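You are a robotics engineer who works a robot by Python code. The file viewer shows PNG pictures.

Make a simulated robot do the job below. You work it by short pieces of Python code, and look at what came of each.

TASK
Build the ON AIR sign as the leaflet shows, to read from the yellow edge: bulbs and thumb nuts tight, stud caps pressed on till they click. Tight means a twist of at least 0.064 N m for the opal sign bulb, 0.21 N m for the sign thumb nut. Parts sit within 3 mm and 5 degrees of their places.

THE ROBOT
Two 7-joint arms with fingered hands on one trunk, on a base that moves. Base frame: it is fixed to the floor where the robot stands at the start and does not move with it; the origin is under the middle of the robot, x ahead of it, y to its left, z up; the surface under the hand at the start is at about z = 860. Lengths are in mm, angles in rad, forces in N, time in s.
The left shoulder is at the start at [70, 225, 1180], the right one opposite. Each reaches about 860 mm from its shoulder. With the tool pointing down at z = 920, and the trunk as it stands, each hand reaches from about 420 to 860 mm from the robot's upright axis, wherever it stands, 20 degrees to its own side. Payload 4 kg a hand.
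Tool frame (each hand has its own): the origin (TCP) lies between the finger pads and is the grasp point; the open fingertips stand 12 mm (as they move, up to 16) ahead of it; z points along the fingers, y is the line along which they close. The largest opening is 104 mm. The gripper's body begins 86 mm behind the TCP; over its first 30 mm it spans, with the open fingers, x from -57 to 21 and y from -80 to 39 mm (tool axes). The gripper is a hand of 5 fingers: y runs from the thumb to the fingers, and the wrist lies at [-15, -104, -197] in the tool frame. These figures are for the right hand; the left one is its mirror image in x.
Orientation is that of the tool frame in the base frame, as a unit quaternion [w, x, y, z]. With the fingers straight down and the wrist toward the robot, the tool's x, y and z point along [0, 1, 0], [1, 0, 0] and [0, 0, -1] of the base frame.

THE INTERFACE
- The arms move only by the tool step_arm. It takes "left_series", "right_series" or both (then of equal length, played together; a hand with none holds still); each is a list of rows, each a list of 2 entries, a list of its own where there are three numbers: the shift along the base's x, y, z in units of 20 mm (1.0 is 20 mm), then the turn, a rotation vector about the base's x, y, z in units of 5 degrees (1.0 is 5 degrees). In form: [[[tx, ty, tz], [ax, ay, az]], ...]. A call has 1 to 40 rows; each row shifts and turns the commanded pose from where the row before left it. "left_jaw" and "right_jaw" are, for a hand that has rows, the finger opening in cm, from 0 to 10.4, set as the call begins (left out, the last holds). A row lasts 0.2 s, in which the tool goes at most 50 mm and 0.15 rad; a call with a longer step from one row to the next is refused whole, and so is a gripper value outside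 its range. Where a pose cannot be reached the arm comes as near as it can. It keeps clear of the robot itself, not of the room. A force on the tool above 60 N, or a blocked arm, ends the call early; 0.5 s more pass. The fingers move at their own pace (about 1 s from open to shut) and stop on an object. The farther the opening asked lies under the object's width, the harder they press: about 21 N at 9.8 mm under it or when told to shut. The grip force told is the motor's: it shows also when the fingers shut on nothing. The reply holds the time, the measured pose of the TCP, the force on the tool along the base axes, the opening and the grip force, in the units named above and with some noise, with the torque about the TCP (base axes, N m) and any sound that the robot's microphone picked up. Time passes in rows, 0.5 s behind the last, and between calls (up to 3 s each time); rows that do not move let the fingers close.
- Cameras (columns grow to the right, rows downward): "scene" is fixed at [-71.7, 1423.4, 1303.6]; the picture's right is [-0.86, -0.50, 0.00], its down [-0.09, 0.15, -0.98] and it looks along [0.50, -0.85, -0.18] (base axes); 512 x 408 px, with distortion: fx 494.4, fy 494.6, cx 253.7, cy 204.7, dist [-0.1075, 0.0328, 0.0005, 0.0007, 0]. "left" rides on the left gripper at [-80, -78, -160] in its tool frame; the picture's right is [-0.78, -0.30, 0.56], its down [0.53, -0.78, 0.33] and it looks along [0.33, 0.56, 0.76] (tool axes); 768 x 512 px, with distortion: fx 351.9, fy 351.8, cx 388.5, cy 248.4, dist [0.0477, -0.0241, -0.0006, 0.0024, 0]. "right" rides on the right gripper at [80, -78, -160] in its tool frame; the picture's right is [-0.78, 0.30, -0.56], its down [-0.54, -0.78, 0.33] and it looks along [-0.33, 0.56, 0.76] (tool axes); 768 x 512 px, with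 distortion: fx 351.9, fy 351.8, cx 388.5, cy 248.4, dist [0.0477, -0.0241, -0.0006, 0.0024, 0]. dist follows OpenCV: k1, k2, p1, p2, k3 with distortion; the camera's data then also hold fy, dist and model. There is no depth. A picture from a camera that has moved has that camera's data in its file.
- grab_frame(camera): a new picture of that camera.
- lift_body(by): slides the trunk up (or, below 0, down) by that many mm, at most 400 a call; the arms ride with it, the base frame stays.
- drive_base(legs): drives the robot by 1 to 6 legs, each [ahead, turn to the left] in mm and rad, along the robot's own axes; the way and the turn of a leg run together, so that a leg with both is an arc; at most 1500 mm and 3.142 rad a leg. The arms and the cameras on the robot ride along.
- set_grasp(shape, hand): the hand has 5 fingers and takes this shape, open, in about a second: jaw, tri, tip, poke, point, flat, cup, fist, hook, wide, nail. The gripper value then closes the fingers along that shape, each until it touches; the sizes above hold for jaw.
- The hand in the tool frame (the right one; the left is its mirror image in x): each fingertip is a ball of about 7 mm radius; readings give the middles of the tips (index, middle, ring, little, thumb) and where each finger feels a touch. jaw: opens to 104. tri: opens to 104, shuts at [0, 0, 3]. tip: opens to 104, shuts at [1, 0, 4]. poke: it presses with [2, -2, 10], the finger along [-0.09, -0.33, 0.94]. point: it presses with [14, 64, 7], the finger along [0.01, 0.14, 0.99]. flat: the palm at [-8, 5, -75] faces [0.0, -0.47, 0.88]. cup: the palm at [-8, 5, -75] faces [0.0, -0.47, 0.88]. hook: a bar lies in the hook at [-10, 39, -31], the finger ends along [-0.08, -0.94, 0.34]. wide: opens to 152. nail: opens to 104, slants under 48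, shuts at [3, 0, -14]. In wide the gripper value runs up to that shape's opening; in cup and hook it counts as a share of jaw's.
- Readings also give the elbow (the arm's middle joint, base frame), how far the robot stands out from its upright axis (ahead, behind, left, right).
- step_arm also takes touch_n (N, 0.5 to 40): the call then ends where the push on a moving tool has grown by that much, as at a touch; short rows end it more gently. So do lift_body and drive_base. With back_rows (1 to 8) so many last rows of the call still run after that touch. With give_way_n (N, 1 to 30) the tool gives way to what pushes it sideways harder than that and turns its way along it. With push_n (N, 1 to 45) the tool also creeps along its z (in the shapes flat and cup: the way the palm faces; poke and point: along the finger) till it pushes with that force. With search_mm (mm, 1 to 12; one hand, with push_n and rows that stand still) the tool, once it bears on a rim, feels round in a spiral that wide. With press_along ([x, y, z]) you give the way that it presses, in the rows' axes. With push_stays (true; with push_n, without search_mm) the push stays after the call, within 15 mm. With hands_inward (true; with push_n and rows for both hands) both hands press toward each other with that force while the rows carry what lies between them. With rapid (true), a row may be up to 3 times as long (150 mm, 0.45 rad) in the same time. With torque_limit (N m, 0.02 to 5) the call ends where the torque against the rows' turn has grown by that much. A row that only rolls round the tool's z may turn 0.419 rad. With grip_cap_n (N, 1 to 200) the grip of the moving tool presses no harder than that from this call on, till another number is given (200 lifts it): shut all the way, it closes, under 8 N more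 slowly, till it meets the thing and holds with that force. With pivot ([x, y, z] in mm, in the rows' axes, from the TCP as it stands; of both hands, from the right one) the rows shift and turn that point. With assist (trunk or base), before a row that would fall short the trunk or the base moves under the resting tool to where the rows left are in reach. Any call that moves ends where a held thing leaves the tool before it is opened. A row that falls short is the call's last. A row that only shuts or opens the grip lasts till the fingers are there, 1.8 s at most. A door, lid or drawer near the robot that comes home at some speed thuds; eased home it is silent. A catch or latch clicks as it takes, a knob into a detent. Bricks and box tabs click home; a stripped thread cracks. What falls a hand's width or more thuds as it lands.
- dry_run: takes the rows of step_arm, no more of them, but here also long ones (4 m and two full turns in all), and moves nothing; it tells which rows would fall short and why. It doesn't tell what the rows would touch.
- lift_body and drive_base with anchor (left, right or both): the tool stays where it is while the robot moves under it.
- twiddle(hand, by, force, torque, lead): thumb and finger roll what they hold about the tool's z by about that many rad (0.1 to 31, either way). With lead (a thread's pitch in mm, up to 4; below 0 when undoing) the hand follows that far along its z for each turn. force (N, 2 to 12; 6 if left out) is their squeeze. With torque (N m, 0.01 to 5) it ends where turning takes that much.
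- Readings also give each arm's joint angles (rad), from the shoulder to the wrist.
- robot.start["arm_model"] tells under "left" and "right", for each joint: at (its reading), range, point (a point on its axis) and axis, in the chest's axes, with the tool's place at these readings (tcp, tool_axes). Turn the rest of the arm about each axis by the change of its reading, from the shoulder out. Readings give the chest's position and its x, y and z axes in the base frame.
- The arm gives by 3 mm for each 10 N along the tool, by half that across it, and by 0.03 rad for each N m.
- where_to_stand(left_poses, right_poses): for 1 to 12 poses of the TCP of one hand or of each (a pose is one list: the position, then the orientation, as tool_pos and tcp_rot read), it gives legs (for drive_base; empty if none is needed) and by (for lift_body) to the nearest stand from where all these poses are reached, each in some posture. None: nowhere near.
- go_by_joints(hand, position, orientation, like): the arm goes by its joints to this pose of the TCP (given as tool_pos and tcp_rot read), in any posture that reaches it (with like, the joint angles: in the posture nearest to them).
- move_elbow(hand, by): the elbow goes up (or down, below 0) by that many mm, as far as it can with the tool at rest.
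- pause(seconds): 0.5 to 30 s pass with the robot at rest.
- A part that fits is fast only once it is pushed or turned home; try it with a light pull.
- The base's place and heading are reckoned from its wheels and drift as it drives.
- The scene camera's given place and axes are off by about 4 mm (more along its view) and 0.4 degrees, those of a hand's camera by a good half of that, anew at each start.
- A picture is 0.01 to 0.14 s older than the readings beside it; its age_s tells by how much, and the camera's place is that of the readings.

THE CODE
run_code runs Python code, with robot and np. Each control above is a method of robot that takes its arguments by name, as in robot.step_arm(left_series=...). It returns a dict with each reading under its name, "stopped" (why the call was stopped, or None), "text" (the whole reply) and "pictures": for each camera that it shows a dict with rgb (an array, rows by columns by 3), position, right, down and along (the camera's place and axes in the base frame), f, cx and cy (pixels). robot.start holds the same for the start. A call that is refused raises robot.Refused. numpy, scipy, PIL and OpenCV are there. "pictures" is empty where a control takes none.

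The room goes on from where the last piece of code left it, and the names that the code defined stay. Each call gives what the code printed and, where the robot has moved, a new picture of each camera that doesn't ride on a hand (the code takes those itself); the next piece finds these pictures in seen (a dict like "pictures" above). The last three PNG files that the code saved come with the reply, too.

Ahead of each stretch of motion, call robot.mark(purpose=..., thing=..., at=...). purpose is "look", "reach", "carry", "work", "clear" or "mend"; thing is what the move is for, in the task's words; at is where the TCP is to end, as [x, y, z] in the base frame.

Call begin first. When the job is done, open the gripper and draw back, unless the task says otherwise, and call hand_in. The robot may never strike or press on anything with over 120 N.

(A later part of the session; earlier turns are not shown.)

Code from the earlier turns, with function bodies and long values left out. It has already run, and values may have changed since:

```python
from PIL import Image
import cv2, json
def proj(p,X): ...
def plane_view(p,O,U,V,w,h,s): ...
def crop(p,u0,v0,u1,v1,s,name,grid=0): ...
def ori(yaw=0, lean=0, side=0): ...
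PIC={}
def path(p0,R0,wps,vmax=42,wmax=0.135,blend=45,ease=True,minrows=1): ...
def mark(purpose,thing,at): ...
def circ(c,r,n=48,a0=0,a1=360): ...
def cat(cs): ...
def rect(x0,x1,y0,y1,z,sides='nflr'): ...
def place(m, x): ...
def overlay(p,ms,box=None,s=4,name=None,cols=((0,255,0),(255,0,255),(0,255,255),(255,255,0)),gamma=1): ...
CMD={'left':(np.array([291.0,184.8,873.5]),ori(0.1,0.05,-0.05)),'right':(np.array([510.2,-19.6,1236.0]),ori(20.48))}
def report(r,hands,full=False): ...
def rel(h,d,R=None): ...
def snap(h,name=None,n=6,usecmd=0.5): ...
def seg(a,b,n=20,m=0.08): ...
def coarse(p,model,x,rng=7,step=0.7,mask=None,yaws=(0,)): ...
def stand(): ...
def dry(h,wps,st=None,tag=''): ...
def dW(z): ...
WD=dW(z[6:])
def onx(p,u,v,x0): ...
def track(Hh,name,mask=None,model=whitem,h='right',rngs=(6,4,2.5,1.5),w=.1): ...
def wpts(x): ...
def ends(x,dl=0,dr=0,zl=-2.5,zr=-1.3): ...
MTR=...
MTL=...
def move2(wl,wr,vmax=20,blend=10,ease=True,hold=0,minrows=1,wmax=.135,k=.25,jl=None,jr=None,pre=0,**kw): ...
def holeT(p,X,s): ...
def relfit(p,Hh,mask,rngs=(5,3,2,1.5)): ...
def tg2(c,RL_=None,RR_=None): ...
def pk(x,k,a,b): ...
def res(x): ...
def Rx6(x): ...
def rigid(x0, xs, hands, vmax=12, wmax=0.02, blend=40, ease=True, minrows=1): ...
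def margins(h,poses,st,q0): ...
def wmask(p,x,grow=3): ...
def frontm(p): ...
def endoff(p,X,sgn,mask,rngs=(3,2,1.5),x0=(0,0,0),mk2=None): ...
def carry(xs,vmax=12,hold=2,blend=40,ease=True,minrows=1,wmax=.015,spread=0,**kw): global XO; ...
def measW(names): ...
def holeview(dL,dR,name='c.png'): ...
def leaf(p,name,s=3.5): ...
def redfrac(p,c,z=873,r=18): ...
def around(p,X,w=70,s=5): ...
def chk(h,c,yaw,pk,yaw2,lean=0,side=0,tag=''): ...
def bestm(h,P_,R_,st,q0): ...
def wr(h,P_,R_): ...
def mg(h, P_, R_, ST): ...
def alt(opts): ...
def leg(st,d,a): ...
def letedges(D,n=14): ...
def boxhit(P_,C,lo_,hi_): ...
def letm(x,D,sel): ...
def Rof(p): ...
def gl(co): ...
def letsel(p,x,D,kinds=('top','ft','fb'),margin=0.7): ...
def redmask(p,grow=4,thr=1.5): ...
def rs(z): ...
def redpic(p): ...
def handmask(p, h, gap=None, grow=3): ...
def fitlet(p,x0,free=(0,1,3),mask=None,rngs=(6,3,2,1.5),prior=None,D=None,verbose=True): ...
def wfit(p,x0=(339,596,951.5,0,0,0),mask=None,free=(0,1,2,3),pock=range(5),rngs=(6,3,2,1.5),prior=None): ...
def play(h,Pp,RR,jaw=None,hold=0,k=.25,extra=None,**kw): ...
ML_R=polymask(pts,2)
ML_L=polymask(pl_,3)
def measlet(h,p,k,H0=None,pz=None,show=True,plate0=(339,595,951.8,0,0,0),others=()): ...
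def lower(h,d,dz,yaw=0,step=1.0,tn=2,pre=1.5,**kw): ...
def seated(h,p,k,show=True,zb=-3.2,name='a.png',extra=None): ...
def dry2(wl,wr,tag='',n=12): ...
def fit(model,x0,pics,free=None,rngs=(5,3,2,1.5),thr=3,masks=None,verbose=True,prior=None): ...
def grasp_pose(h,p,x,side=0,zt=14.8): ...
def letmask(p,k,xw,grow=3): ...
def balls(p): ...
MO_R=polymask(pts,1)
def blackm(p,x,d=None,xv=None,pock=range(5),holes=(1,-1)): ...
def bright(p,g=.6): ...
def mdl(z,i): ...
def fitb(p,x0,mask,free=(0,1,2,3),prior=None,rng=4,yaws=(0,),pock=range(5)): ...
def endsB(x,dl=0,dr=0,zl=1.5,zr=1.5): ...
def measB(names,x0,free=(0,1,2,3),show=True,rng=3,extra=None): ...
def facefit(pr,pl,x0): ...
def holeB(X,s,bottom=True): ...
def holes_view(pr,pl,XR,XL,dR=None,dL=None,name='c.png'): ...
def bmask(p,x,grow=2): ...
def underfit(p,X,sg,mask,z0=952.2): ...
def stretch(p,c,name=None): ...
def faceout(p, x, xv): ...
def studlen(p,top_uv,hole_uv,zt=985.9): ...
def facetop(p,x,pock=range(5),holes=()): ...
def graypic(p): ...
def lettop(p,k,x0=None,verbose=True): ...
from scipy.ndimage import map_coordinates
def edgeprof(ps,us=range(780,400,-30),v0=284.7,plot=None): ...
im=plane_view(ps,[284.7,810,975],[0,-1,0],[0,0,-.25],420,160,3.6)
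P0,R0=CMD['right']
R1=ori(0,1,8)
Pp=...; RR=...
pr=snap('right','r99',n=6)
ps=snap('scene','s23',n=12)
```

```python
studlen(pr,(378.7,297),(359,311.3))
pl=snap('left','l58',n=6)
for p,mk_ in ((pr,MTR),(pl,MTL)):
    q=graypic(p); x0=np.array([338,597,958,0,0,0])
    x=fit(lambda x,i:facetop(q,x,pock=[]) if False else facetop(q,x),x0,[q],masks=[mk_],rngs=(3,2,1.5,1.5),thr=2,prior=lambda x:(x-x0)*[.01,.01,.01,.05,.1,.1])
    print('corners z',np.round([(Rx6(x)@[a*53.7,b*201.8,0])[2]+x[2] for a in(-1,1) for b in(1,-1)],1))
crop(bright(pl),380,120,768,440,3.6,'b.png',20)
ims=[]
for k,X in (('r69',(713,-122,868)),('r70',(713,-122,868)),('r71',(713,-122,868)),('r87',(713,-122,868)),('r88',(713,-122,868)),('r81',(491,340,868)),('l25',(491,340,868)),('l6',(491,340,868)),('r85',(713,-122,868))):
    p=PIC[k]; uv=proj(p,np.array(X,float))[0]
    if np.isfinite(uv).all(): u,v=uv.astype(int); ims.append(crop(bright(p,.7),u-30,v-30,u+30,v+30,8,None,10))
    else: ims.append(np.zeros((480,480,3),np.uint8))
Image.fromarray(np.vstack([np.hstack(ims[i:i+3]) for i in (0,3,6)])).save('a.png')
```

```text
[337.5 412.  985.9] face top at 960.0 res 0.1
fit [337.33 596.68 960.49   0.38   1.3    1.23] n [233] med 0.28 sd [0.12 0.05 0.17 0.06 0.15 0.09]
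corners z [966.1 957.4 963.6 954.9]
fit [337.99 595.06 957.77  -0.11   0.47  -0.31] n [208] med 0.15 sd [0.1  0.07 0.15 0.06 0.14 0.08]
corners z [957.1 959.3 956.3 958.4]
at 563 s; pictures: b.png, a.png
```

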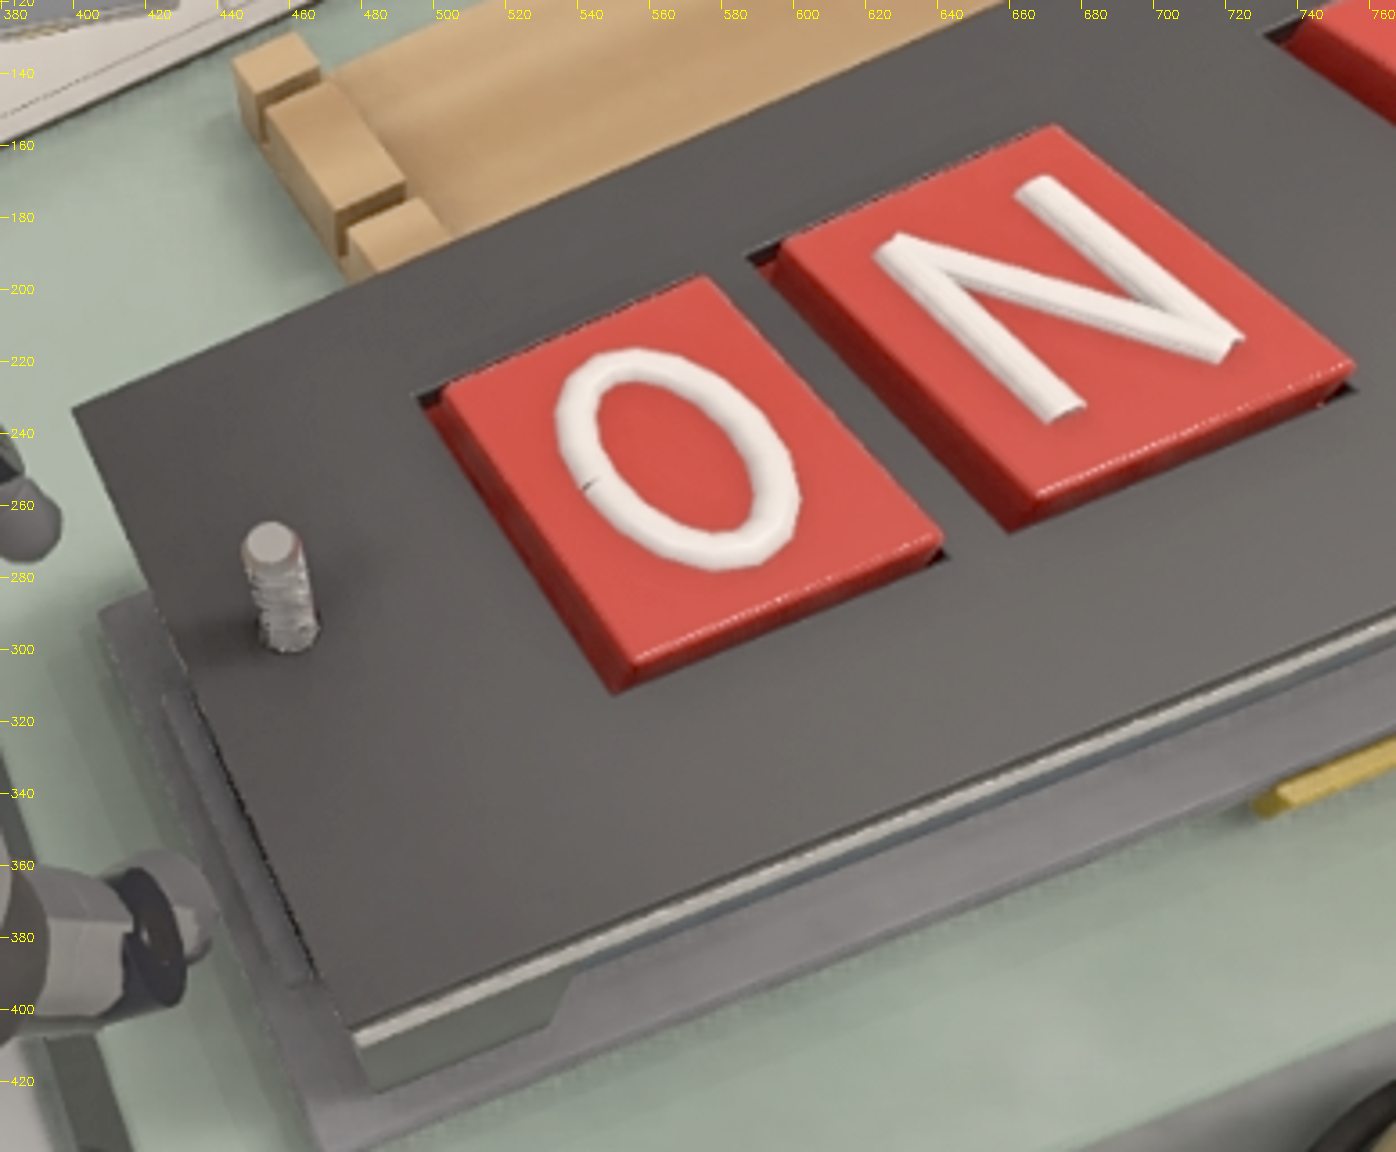

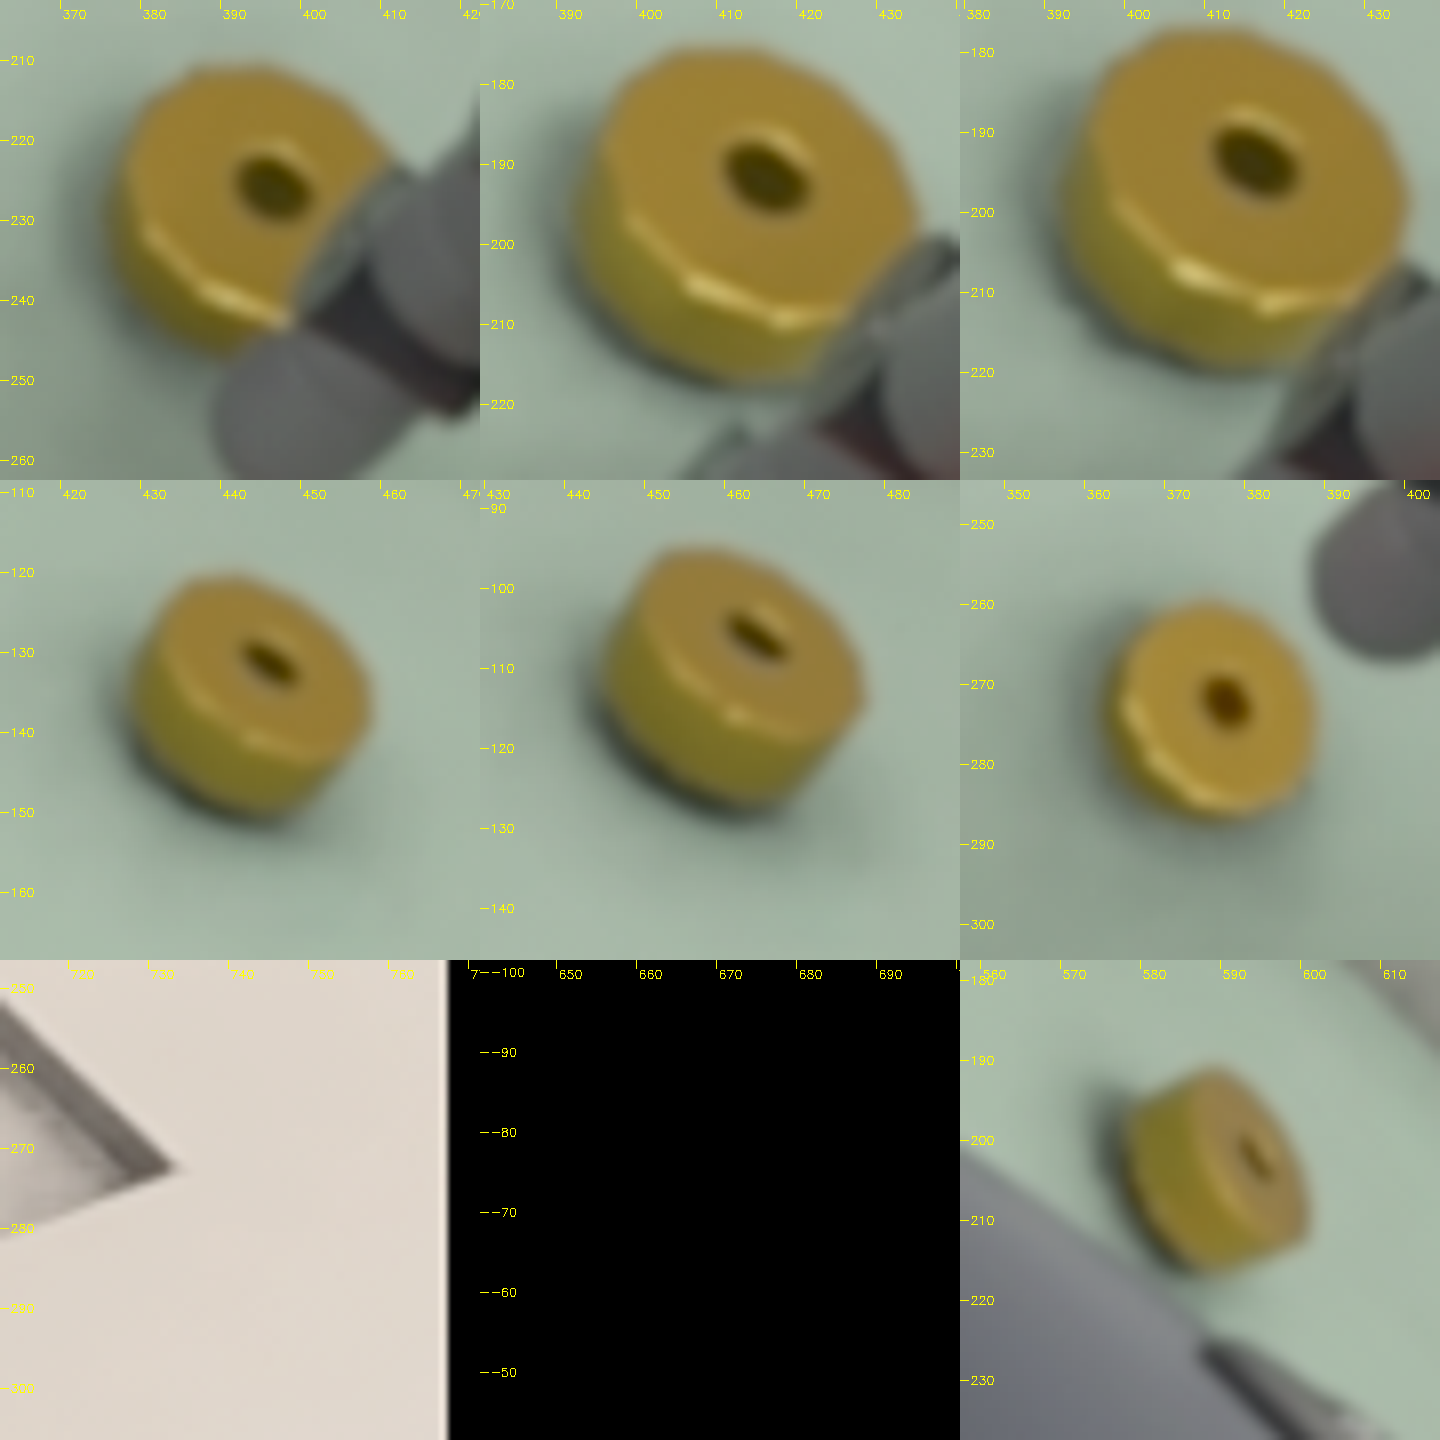

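```python
ND=np.array([14.,13.,3.8])  # radius, height, hole radius
def yelpic(p):
    q={k:p[k] for k in ('position','right','down','along','f','fy','cx','cy','dist','tp','tR') if k in p}; c=p['rgb'].astype(float)
    y=np.clip((c[...,0]-c[...,2])/(c[...,0]+c[...,2]+15),0.02,0.5)*500; q['rgb']=np.repeat(y[...,None],3,2).clip(0,255).astype(np.uint8); return q
def nutm(p,x,xv,D=None,part='sil'):
    # x = centre of the underside + (yaw, pitch, roll)
    D=ND if D is None else D; r,H,rh=D; C=Rx6(np.r_[xv[:3],0,xv[4:6]]).T@(p['position']-np.array(xv[:3])); a=np.degrees(np.arctan2(C[1],C[0])); x=np.r_[x[:3],0,x[4:6]]
    if part=='hole': return place(circ((0,0,H),rh,24),x)
    if part=='rim': return place(circ((0,0,H-.4),r-.4,16,a-65,a+65),x)
    cs=[circ((0,0,H-.3),r-.2,30,a+92,a+268),circ((0,0,.3),r-.2,30,a-82,a+82)]
    for s in(-1,1):
        t=np.radians(a+s*86); cs.append(seg((r*np.cos(t),r*np.sin(t),1),(r*np.cos(t),r*np.sin(t),H-1),5))
    return place(cat(cs),x)
kk=['r69','r70','r71','r87','r88','r85']; PP_=[yelpic(PIC[k]) for k in kk]; mk=[MO_R,MO_R,ML_R,MTR,MTR,MTR]
XS=[]
for p,m_ in zip(PP_,mk):
    x0=np.array([713,-121,861,0,0,0.]); s_,x_,f_=coarse(p,lambda x:nutm(p,x,x0),x0,rng=7,step=1,mask=m_)
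    XS.append(fit(lambda x,i:nutm(p,x,x_),x_,[p],free=(0,1),masks=[m_],rngs=(3,2,1.5),thr=4))
z=fit(lambda z,i:nutm(PP_[i],np.r_[z[2+2*i:4+2*i],861,0,0,0],XS[i],[z[0],z[1],3.8]),np.r_[14,13,np.concatenate([x[:2] for x in XS])],PP_,masks=mk,rngs=(2,1.5,1.5),thr=4)
ims=[]
for i in (0,1,4,5):
    p=PIC[kk[i]]; x=np.r_[z[2+2*i:4+2*i],861,0,0,0]; u,v=proj(p,x[:3]+[0,0,7])[0].astype(int); D=[z[0],z[1],3.8]
    ims.append(overlay(bright(p,.7),[nutm(p,x,x,D),nutm(p,x,x,D,'hole'),nutm(p,x,x,D,'rim')],[u-30,v-30,u+30,v+30],10))
Image.fromarray(np.vstack([np.hstack(ims[:2]),np.hstack(ims[2:])])).save('a.png')
```

```text
fit [ 717.76 -122.52  861.      0.      0.      0.  ] n [45] med 0.3 sd [0.21 0.15]
fit [ 717.52 -123.77  861.      0.      0.      0.  ] n [58] med 0.24 sd [0.13 0.13]
fit [ 718.9  -124.09  861.      0.      0.      0.  ] n [53] med 0.17 sd [0.12 0.11]
fit [ 719.06 -120.6   861.      0.      0.      0.  ] n [70] med 0.35 sd [0.31 0.17]
fit [ 721.44 -120.14  861.      0.      0.      0.  ] n [70] med 0.3 sd [0.26 0.17]
fit [ 720.43 -123.63  861.      0.      0.      0.  ] n [54] med 0.16 sd [0.27 0.29]
fit [  14.27   11.84  718.09 -122.73  718.03 -124.06  719.48 -124.38  719.81 -120.76  722.53 -120.35  722.33 -125.33] n [44, 58, 53, 70, 70, 57] med 0.15 sd [0.09 0.19 0.16 0.17 0.14 0.12 0.16 0.14 0.23 0.13 0.27 0.13 0.41 0.38]
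at 563 s; pictures: a.png
```

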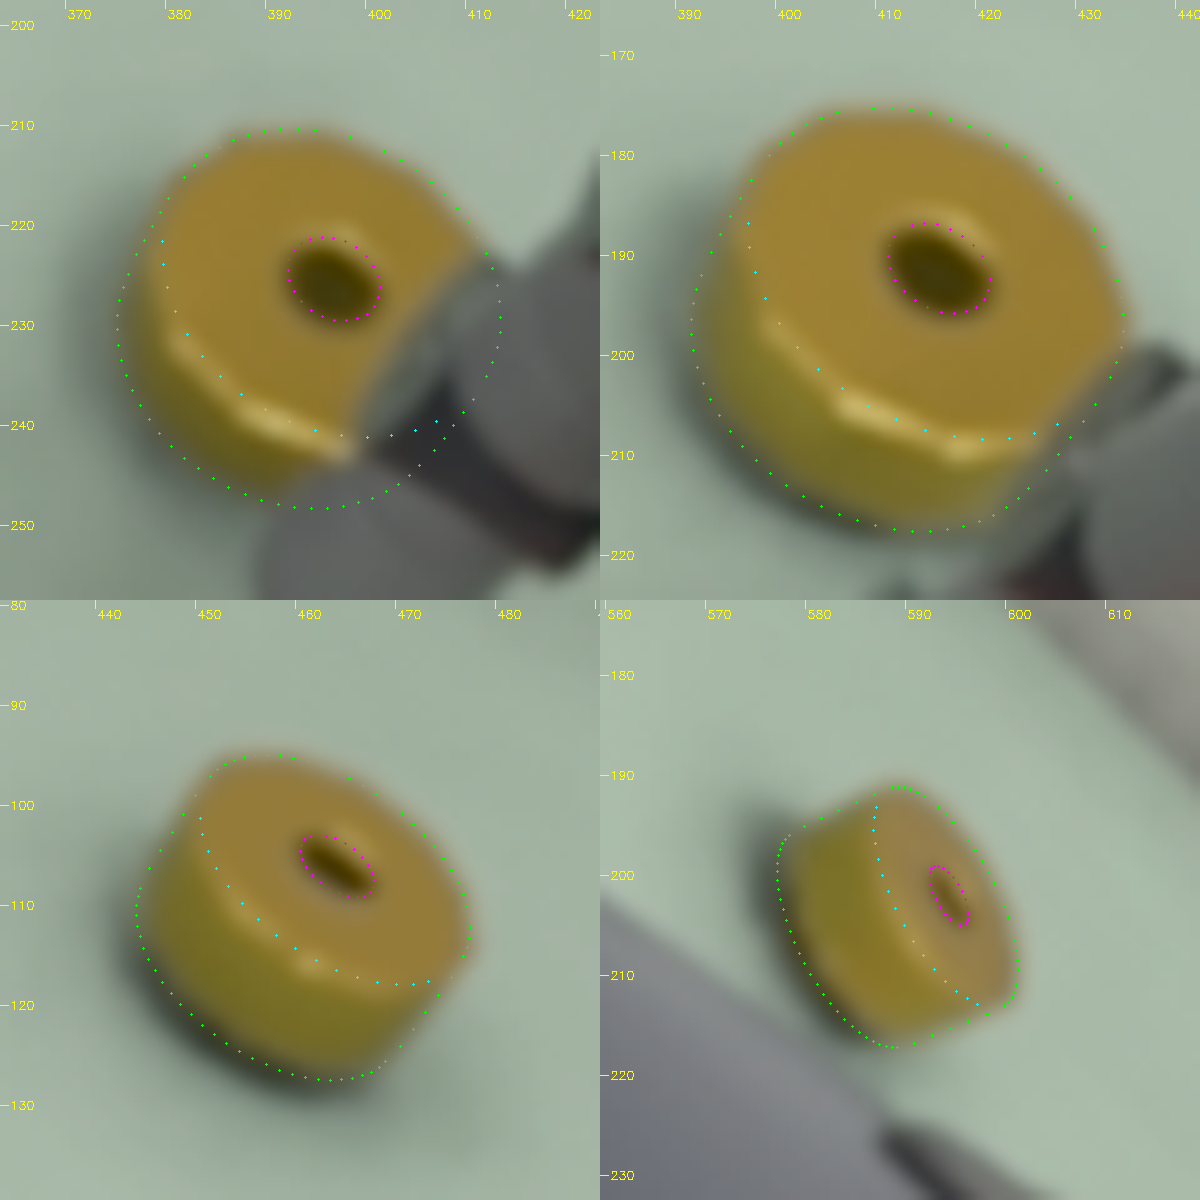

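```python
ND=np.array([14.25,12.,3.8])
PL=CMD['left'][0];PR=CMD['right'][0]
wR=[((PR[0],PR[1]-2,1008),None),((400,330,1012),ori(0,0,4)),((700,-100,950),ori(0)),((718,-122,908),ori(0))]
wL=[((PL[0],PL[1]+3,1005),None),((362,760,1022),ori(0,0,-12)),((478,380,985),ori(0)),((491,340.7,945),ori(0)),((491,340.7,908),ori(0))]
dry2(wL+[((491,340.7,873),None)],wR+[((718,-122,873),None)])
for h,su in(('left',781),('right',412)):
    for y0 in (0,20,40,60):
        dry(h,[((CMD[h][0][0],CMD[h][0][1],1010),None),((338,su,1005),ori(y0)),((338,su,970),ori(y0))]+[((338,su,970),ori(y0-k*25)) for k in range(1,5)],tag='stud yaw %d'%y0)
```

```text
38 every row is in reach
stud yaw 0 left left: row 6, 7 (row 6: the arm is stretched; short by 2.0 mm and 0.14 rad; no clear posture reaches the last pose from here; it does with the base 100.0 mm ahead and 0.0 to the left; it does with the tool turned by [0.122, -0.506, 0.0] rad about the base axes
stud yaw 20 left left: row 7 (row 7: the arm is stretched; short by 1.0 mm and 0.227 rad; no clear posture reaches the last pose from here; it does with the base 100.0 mm ahead and 0.0 to the left; it does with the tool turned by [0.297, -0.436, 0.0] rad about the base axes
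stud yaw 40 left every row is in reach
stud yaw 60 left every row is in reach
stud yaw 0 right every row is in reach
stud yaw 20 right every row is in reach
stud yaw 40 right every row is in reach
stud yaw 60 right every row is in reach
at 563 s; pictures: scene
```

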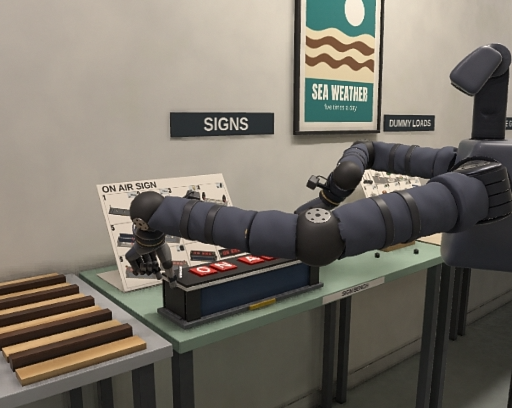

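```python
mark('reach','sign thumb nuts',(718,-122,908))
r=move2(wL,wR,vmax=42,blend=22,hold=2,jl=44,jr=44)
pr=snap('right','r100'); pl=snap('left','l59'); ps=snap('scene','s24',n=12); edgeprof(ps,range(770,400,-60))
def fitnut(p,x0,mask,free=(0,1),rng=6,prior=None):
    q=yelpic(p); x_=np.array(x0,float)
    if rng: s_,x_,f_=coarse(q,lambda x:nutm(q,x,x0),x_,rng=rng,step=1,mask=mask)
    b=bright(p)
    return fit(lambda x,i:nutm(q,x,x_,part=('sil','hole')[i]),x_,[q,b],free=free,masks=[mask,mask],rngs=(3,2,1.5),thr=4,prior=prior)
def tipmask(p,h,grow=2):
    m=((ML_R if h=='right' else ML_L)).copy(); 
    xs=np.arange(768)[None]; ys=np.arange(512)[:,None]
    m&=((xs>401) if h=='right' else (xs<376))|(ys<240)|(ys>400); m=m.astype(np.uint8); tips=np.array(p['tips'])
    for t,dirn in ((tips[0],np.array([0,.35,-.94])),(tips[4],np.array([0,-.45,-.9]))):
        for s in np.arange(0,36,2):
            X=p['tp']+p['tR']@(t+s*dirn); uv=proj(p,X)[0]; rad=(7.3+min(s,12)*.2)*p['f']/((X-p['position'])@p['along'])
            cv2.circle(m,(int(round(uv[0])),int(round(uv[1]))),int(rad*1.05+grow),1,-1)
    return m>0
def nutview(items,name='a.png',w=55,s=7):
    ims=[]
    for p,x,mk_ in items:
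        u,v=proj(p,np.array(x[:3])+[0,0,7])[0].astype(int); im=overlay(bright(p,.7),[nutm(p,x,x),nutm(p,x,x,part='hole')],[u-w,v-w,u+w,v+w],s)
        if mk_ is not None:
            e=cv2.resize(mk_[v-w:v+w,u-w:u+w].astype(np.uint8),None,fx=s,fy=s,interpolation=0); im[cv2.Canny(e*255,50,100)>0]=(0,120,255)
        ims.append(im)
    Image.fromarray(np.hstack(ims)).save(name)
mR=tipmask(pr,'right'); mL=tipmask(pl,'left')
nR=fitnut(pr,(718,-122,861,0,0,0),mR); nL=fitnut(pl,(491,340.7,861,0,0,0),mL)
nR2=fitnut(pr,nR,mR,free=(0,1,2),rng=0); nL2=fitnut(pl,nL,mL,free=(0,1,2),rng=0)
nutview([(pl,nL,mL),(pr,nR,mR)]); crop(ps,150,230,340,340,8,'c.png')
```

```text
left W [490.1 339.6 908.6] [-0.17 -0.04 -0.  ] cmd [490.9 340.5 908. ] [-0.04 -0.01 -0.  ] F [-0.1  0.4  0.4] T [ 0.035 -0.008 -0.01 ] gap 40.0 grip 0.0 elbow [ 152.  559. 1119.] t 567.7
right W [ 718.9 -122.7  905.7] [0.01 0.14 0.21] cmd [ 718.2 -122.2  907.3] [0.   0.03 0.05] F [-0.1  0.4  0.4] T [-0.032 -0.001 -0.02 ] gap 40.9 grip 0.0 elbow [ 312. -181. 1165.] t 567.7
770 white 943.7 951.4 face top 956.6 dark band 5.2 white mid to face top 9.1
710 white 943.5 951.0 face top 956.4 dark band 5.4 white mid to face top 9.2
650 white 943.7 950.8 face top 956.7 dark band 5.9 white mid to face top 9.5
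590 white 943.2 951.2 face top 956.6 dark band 5.4 white mid to face top 9.4
530 white 943.2 951.6 face top 956.9 dark band 5.3 white mid to face top 9.5
470 white 943.7 951.3 face top 956.4 dark band 5.1 white mid to face top 8.9
410 white 962.3 973.3 face top nan dark band nan white mid to face top nan
fit [ 717.67 -121.65  861.      0.      0.      0.  ] n [70, 24] med 0.41 sd [0.09 0.08]
fit [491.99 340.91 861.     0.     0.     0.  ] n [70, 24] med 0.45 sd [0.12 0.11]
fit [ 716.42 -120.42  864.42    0.      0.      0.  ] n [70, 24] med 0.26 sd [0.3  0.29 0.73]
fit [490.62 339.53 864.44   0.     0.     0.  ] n [70, 24] med 0.36 sd [0.37 0.39 0.89]
at 568 s; pictures: scene, a.png, c.png
```

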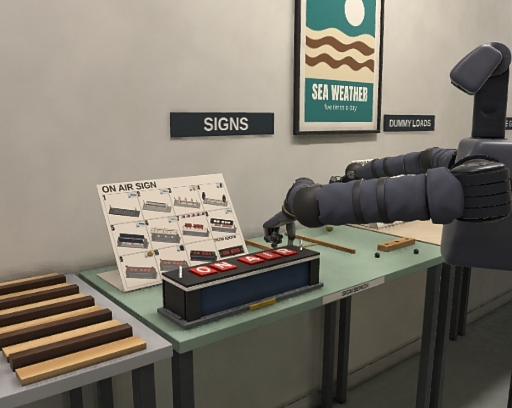

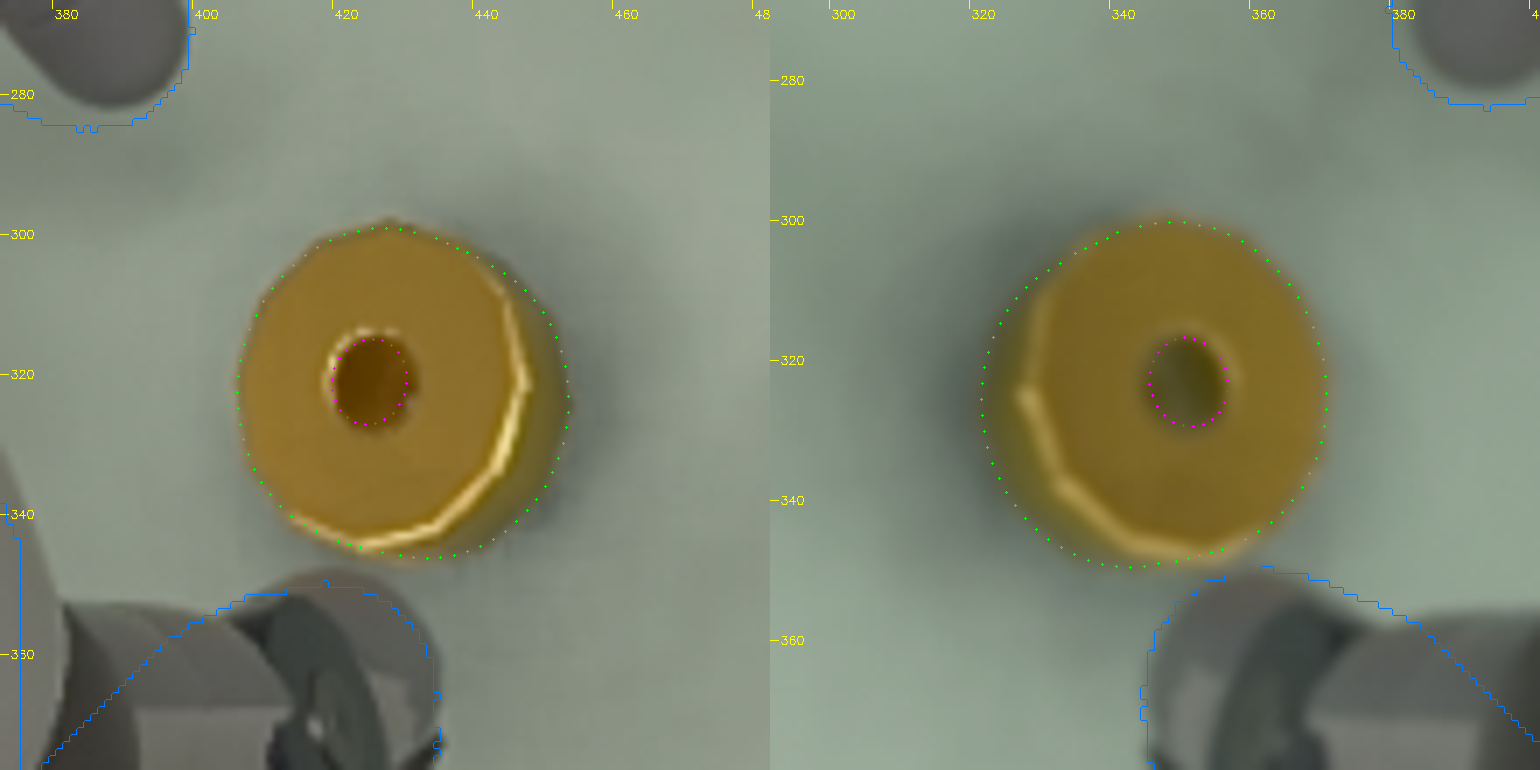

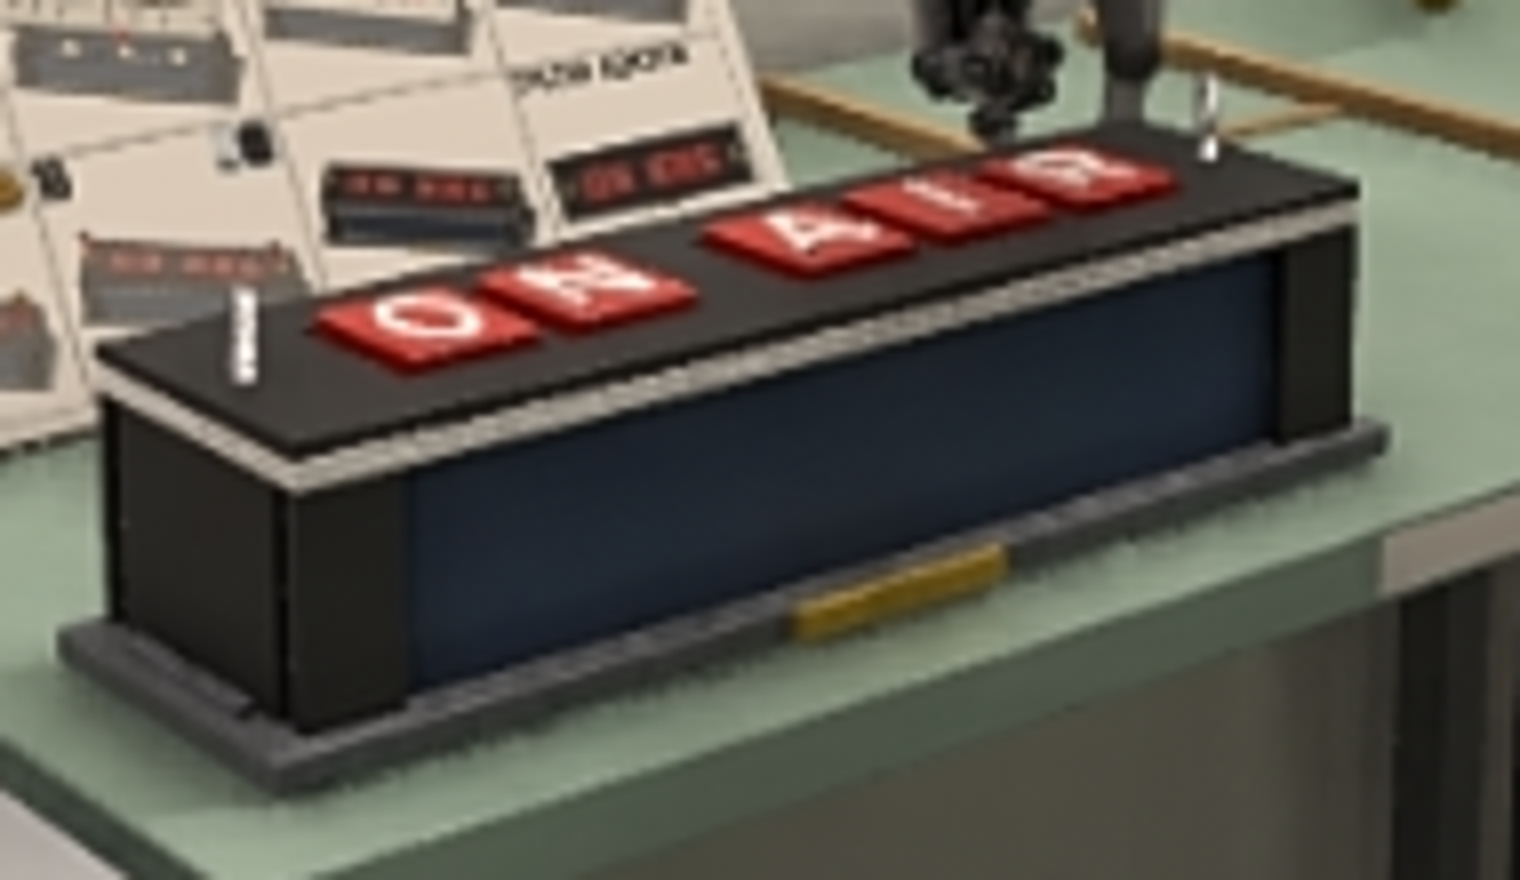

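```python
nutview([(pl,nL,tipmask(pl,'left')),(pr,nR,tipmask(pr,'right'))],'a.png')
Image.fromarray(np.vstack([pl['rgb'],pr['rgb']])).save('b.png')
print(pl['tips'],pr['tips'])
```

```text
[[0.0, 28.6, 4.0], [9.6, -3.3, -47.2], [25.1, -7.1, -54.8], [37.0, -7.1, -62.0], [0.5, -30.5, 3.1]] [[0.2, 28.8, 4.0], [-8.4, -4.4, -46.9], [-24.0, -7.2, -55.7], [-36.0, -7.9, -62.5], [-0.5, -30.2, 3.0]]
at 568 s; pictures: a.png, b.png
```

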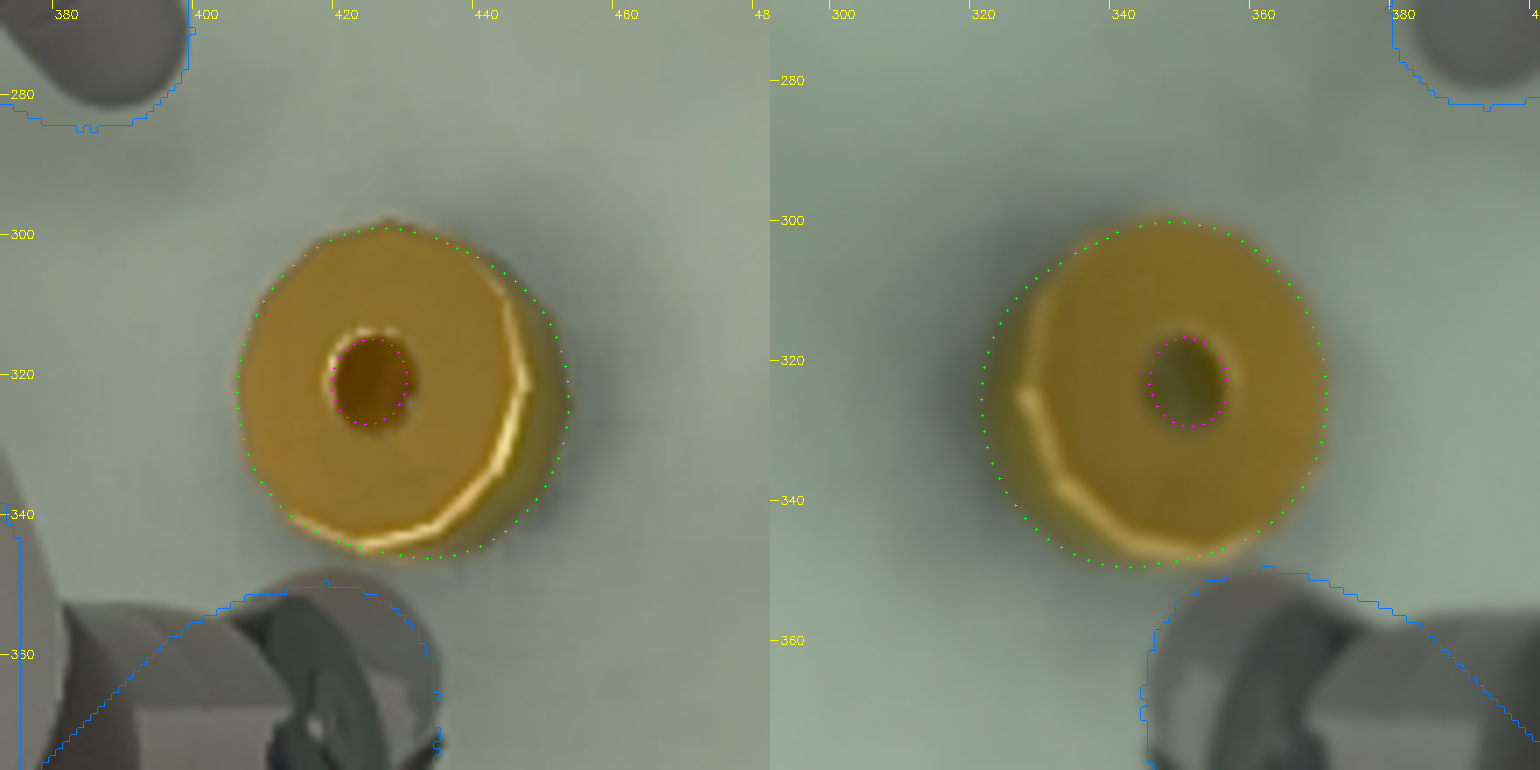

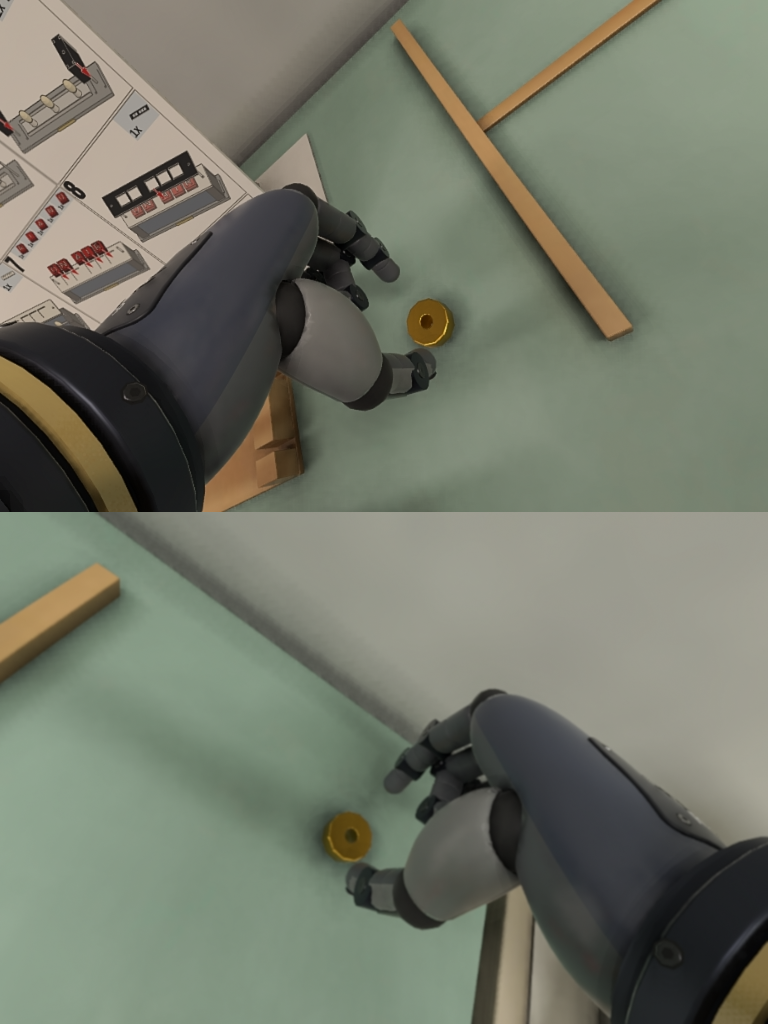

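```python
tL=np.r_[nL[:2]+(CMD['left'][0]-pl['tp'])[:2]*0.6,874.0]
tR=np.r_[nR[:2]+(CMD['right'][0]-pr['tp'])[:2]*0.6,874.0]
print(tL,tR)
mark('reach','sign thumb nuts',tR)
r=move2([(tL+[0,0,14],ori(0)),(tL,ori(0))],[(tR+[0,0,14],ori(0)),(tR,ori(0))],vmax=5,blend=4,touch_n=4)
pl=snap('left','l60'); pr=snap('right','r101'); print(pl['tp'],pr['tp'])
nL2=fitnut(pl,nL,tipmask(pl,'left'),rng=4); nR2=fitnut(pr,nR,tipmask(pr,'right'),rng=4)
nutview([(pl,nL2,tipmask(pl,'left')),(pr,nR2,tipmask(pr,'right'))],'a.png')
print(pl['tR'].T@(nL2[:3]-pl['tp']),pr['tR'].T@(nR2[:3]-pr['tp']))
```

```text
[492.44238145 341.44427292 874.        ] [ 717.29123401 -121.31610411  874.        ]
left W [492.5 342.7 874.1] [-0.14 -0.09 -0.04] cmd [492.4 341.7 874. ] [-0.03 -0.02 -0.01] F [-0.1 -1.1 -0.2] T [ 0.013 -0.006  0.01 ] gap 40.0 grip 0.1 elbow [ 149.  554. 1100.] t 569.9
right W [ 717.3 -119.5  871.6] [0.1  0.19 0.24] cmd [ 717.3 -120.9  873.4] [0.02 0.05 0.06] F [ 0.6 -0.1  0.4] T [ 0.007 -0.019  0.04 ] gap 40.9 grip 0.0 elbow [ 315. -179. 1156.] t 569.9
[492.50724281 342.67565929 874.12484812] [ 717.26417487 -119.51475636  871.63011271]
fit [492.4  342.38 861.     0.     0.     0.  ] n [68, 24] med 0.36 sd [0.09 0.08]
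fit [ 717.74 -120.32  861.      0.      0.      0.  ] n [70, 24] med 0.31 sd [0.09 0.07]
[-0.28695451 -0.08622038 13.125191  ] [-0.84527907  0.4368511  10.62822241]
at 570 s; pictures: scene, a.png
```

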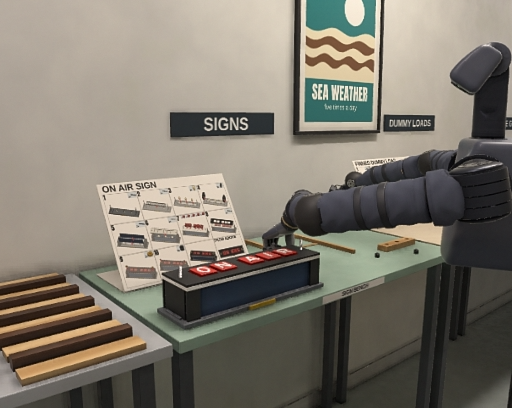

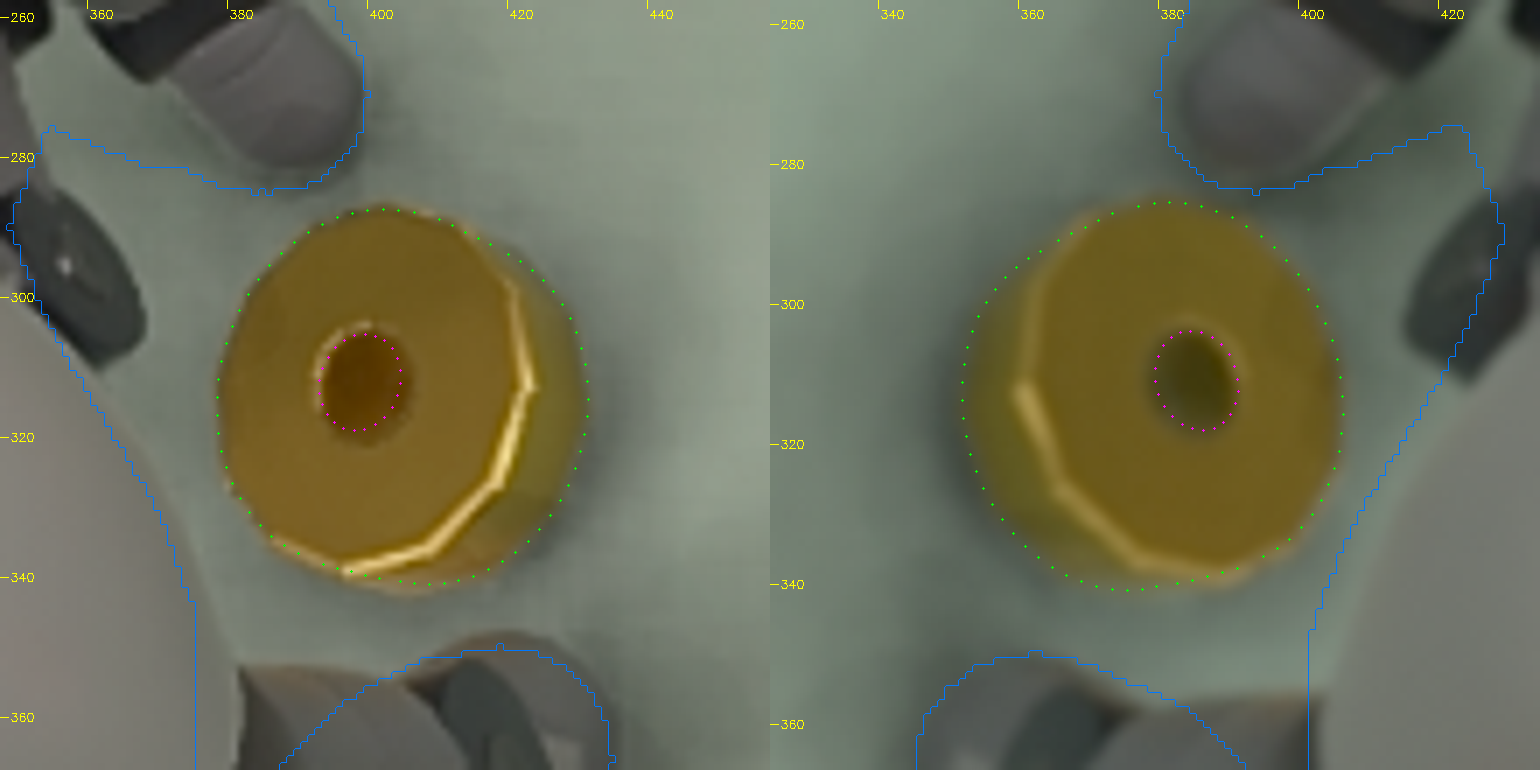

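```python
r=move2([rel('left',(0,-.4,-1.2))],[rel('right',(0,-.4,0.3))],jl=0,jr=0,grip_cap_n=10,hold=4)
pl=snap('left','l61'); pr=snap('right','r102'); print(pl['tp'],pr['tp'],pl['tips'],pr['tips'])
nL3=fitnut(pl,nL2,tipmask(pl,'left'),rng=4); nR3=fitnut(pr,nR2,tipmask(pr,'right'),rng=4)
nutview([(pl,nL3,tipmask(pl,'left')),(pr,nR3,tipmask(pr,'right'))],'a.png')
print(pl['tR'].T@(nL3[:3]-pl['tp']),pr['tR'].T@(nR3[:3]-pr['tp']))
```

```text
left_touch: [[-0.4, 16.1, 5.2], -, -, -, [-1.4, -15.7, 3.3]]
   right_touch: [[1.4, 13.9, 4.6], -, -, -, [1.1, -14.7, 2.9]]
left W [494.2 340.9 872.2] [-0.14  0.   -0.01] cmd [492.8 341.3 872.7] [-0.06 -0.02 -0.01] F [-0.6 -1.   0.8] T [-0.009 -0.004 -0.03 ] gap 23.3 grip 4.9 elbow [ 149.  553. 1099.] t 571.4
right W [ 717.4 -119.8  871.8] [0.09 0.19 0.22] cmd [ 717.4 -121.   873.1] [0.04 0.08 0.1 ] F [0.4 0.3 1. ] T [0.006 0.013 0.05 ] gap 25.7 grip 4.3 elbow [ 315. -179. 1156.] t 571.4
[494.18868917 340.94220351 872.19040846] [ 717.44015735 -119.83084089  871.75377736] [[0.4, 20.4, 3.8], [8.3, -3.4, -52.1], [25.5, -7.2, -59.5], [36.3, -8.1, -66.4], [-0.3, -19.6, 2.8]] [[0.3, 19.7, 3.9], [-8.1, -2.1, -52.1], [-25.7, -6.4, -60.1], [-35.8, -6.8, -65.7], [-0.4, -21.1, 3.0]]
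fit [495.49 340.06 861.     0.     0.     0.  ] n [46, 24] med 0.38 sd [0.13 0.09]
fit [ 718.04 -120.29  861.      0.      0.      0.  ] n [47, 24] med 0.33 sd [0.13 0.08]
[-0.87809245  1.30752133 11.19053512] [-0.4972852   0.56567014 10.75388191]
at 571 s; pictures: scene, a.png
```

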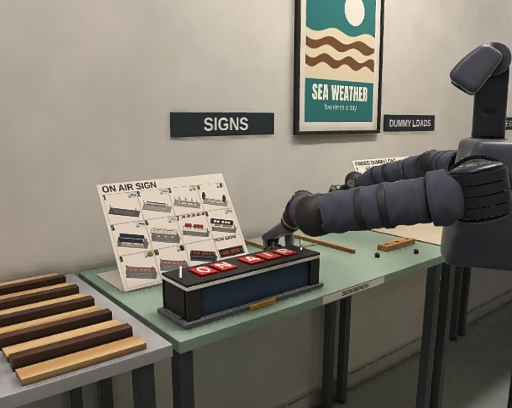

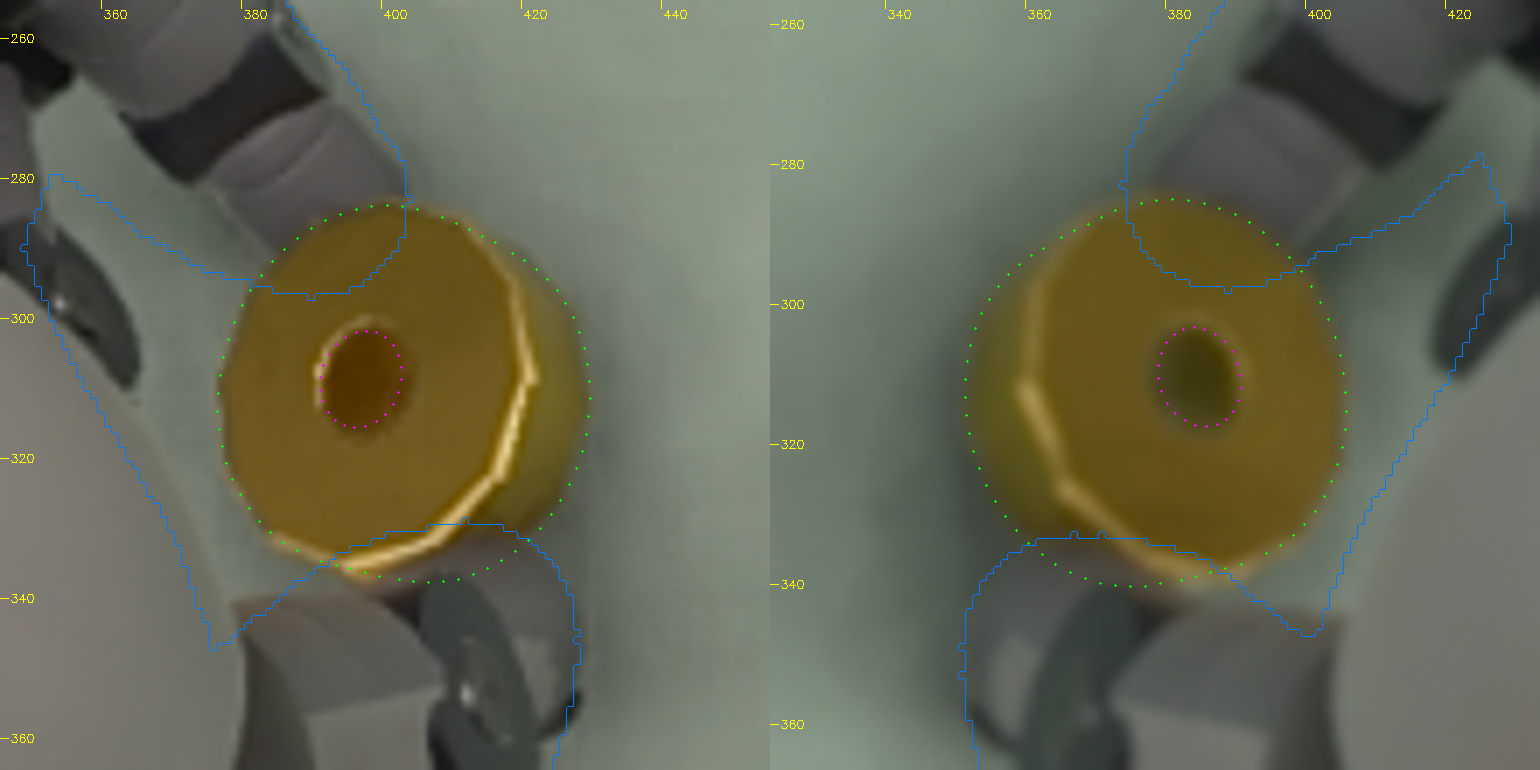

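```python
r=robot.pause(seconds=0.5); report(r,['left','right'])
SL=np.array([337.5,780.5,985.9]); SR=np.array([338.,412.,985.9])
cl,cr=CMD['left'][0],CMD['right'][0]
wl=[(cl+[0,0,40],ori(0)),((cl[0]-8,cl[1]+10,1000),ori(3)),((460,400,1030),ori(8)),((360,700,1030),ori(22)),((SL[0],SL[1],1022),ori(25))]
wr=[(cr+[0,0,40],ori(0)),((cr[0]-20,cr[1]+20,960),ori(0)),((560,100,1020),ori(5)),((470,260,1030),ori(10)),((SR[0],SR[1],1022),ori(15))]
dry2(wl,wr)
print(stand())
```

```text
left_touch: [[-0.2, 14.6, 4.2], -, -, -, [-1.3, -16.1, 4.7]]
   right_touch: [[0.9, 14.9, 5.2], -, -, -, [1.3, -14.9, 3.6]]
left W [494.2 340.9 871.8] [-0.14 -0.03 -0.01] cmd [492.8 341.3 872.7] [-0.06 -0.02 -0.01] F [-1.8  0.2  0.5] T [-0.007  0.019 -0.01 ] gap 24.8 grip 4.6 elbow [ 149.  553. 1099.] t 571.9
right W [ 717.5 -119.6  872. ] [0.1  0.2  0.23] cmd [ 717.4 -121.   873.1] [0.04 0.08 0.1 ] F [ 0.5  0.1 -0.3] T [ 0.016 -0.015  0.05 ] gap 24.0 grip 4.8 elbow [ 315. -179. 1156.] t 571.9
 38 every row is in reach
(np.float64(-102.8760741238023), np.float64(203.21879480857052), np.float64(28.375569093893418), np.float64(1173.4999999999998))
at 572 s; pictures: scene
```

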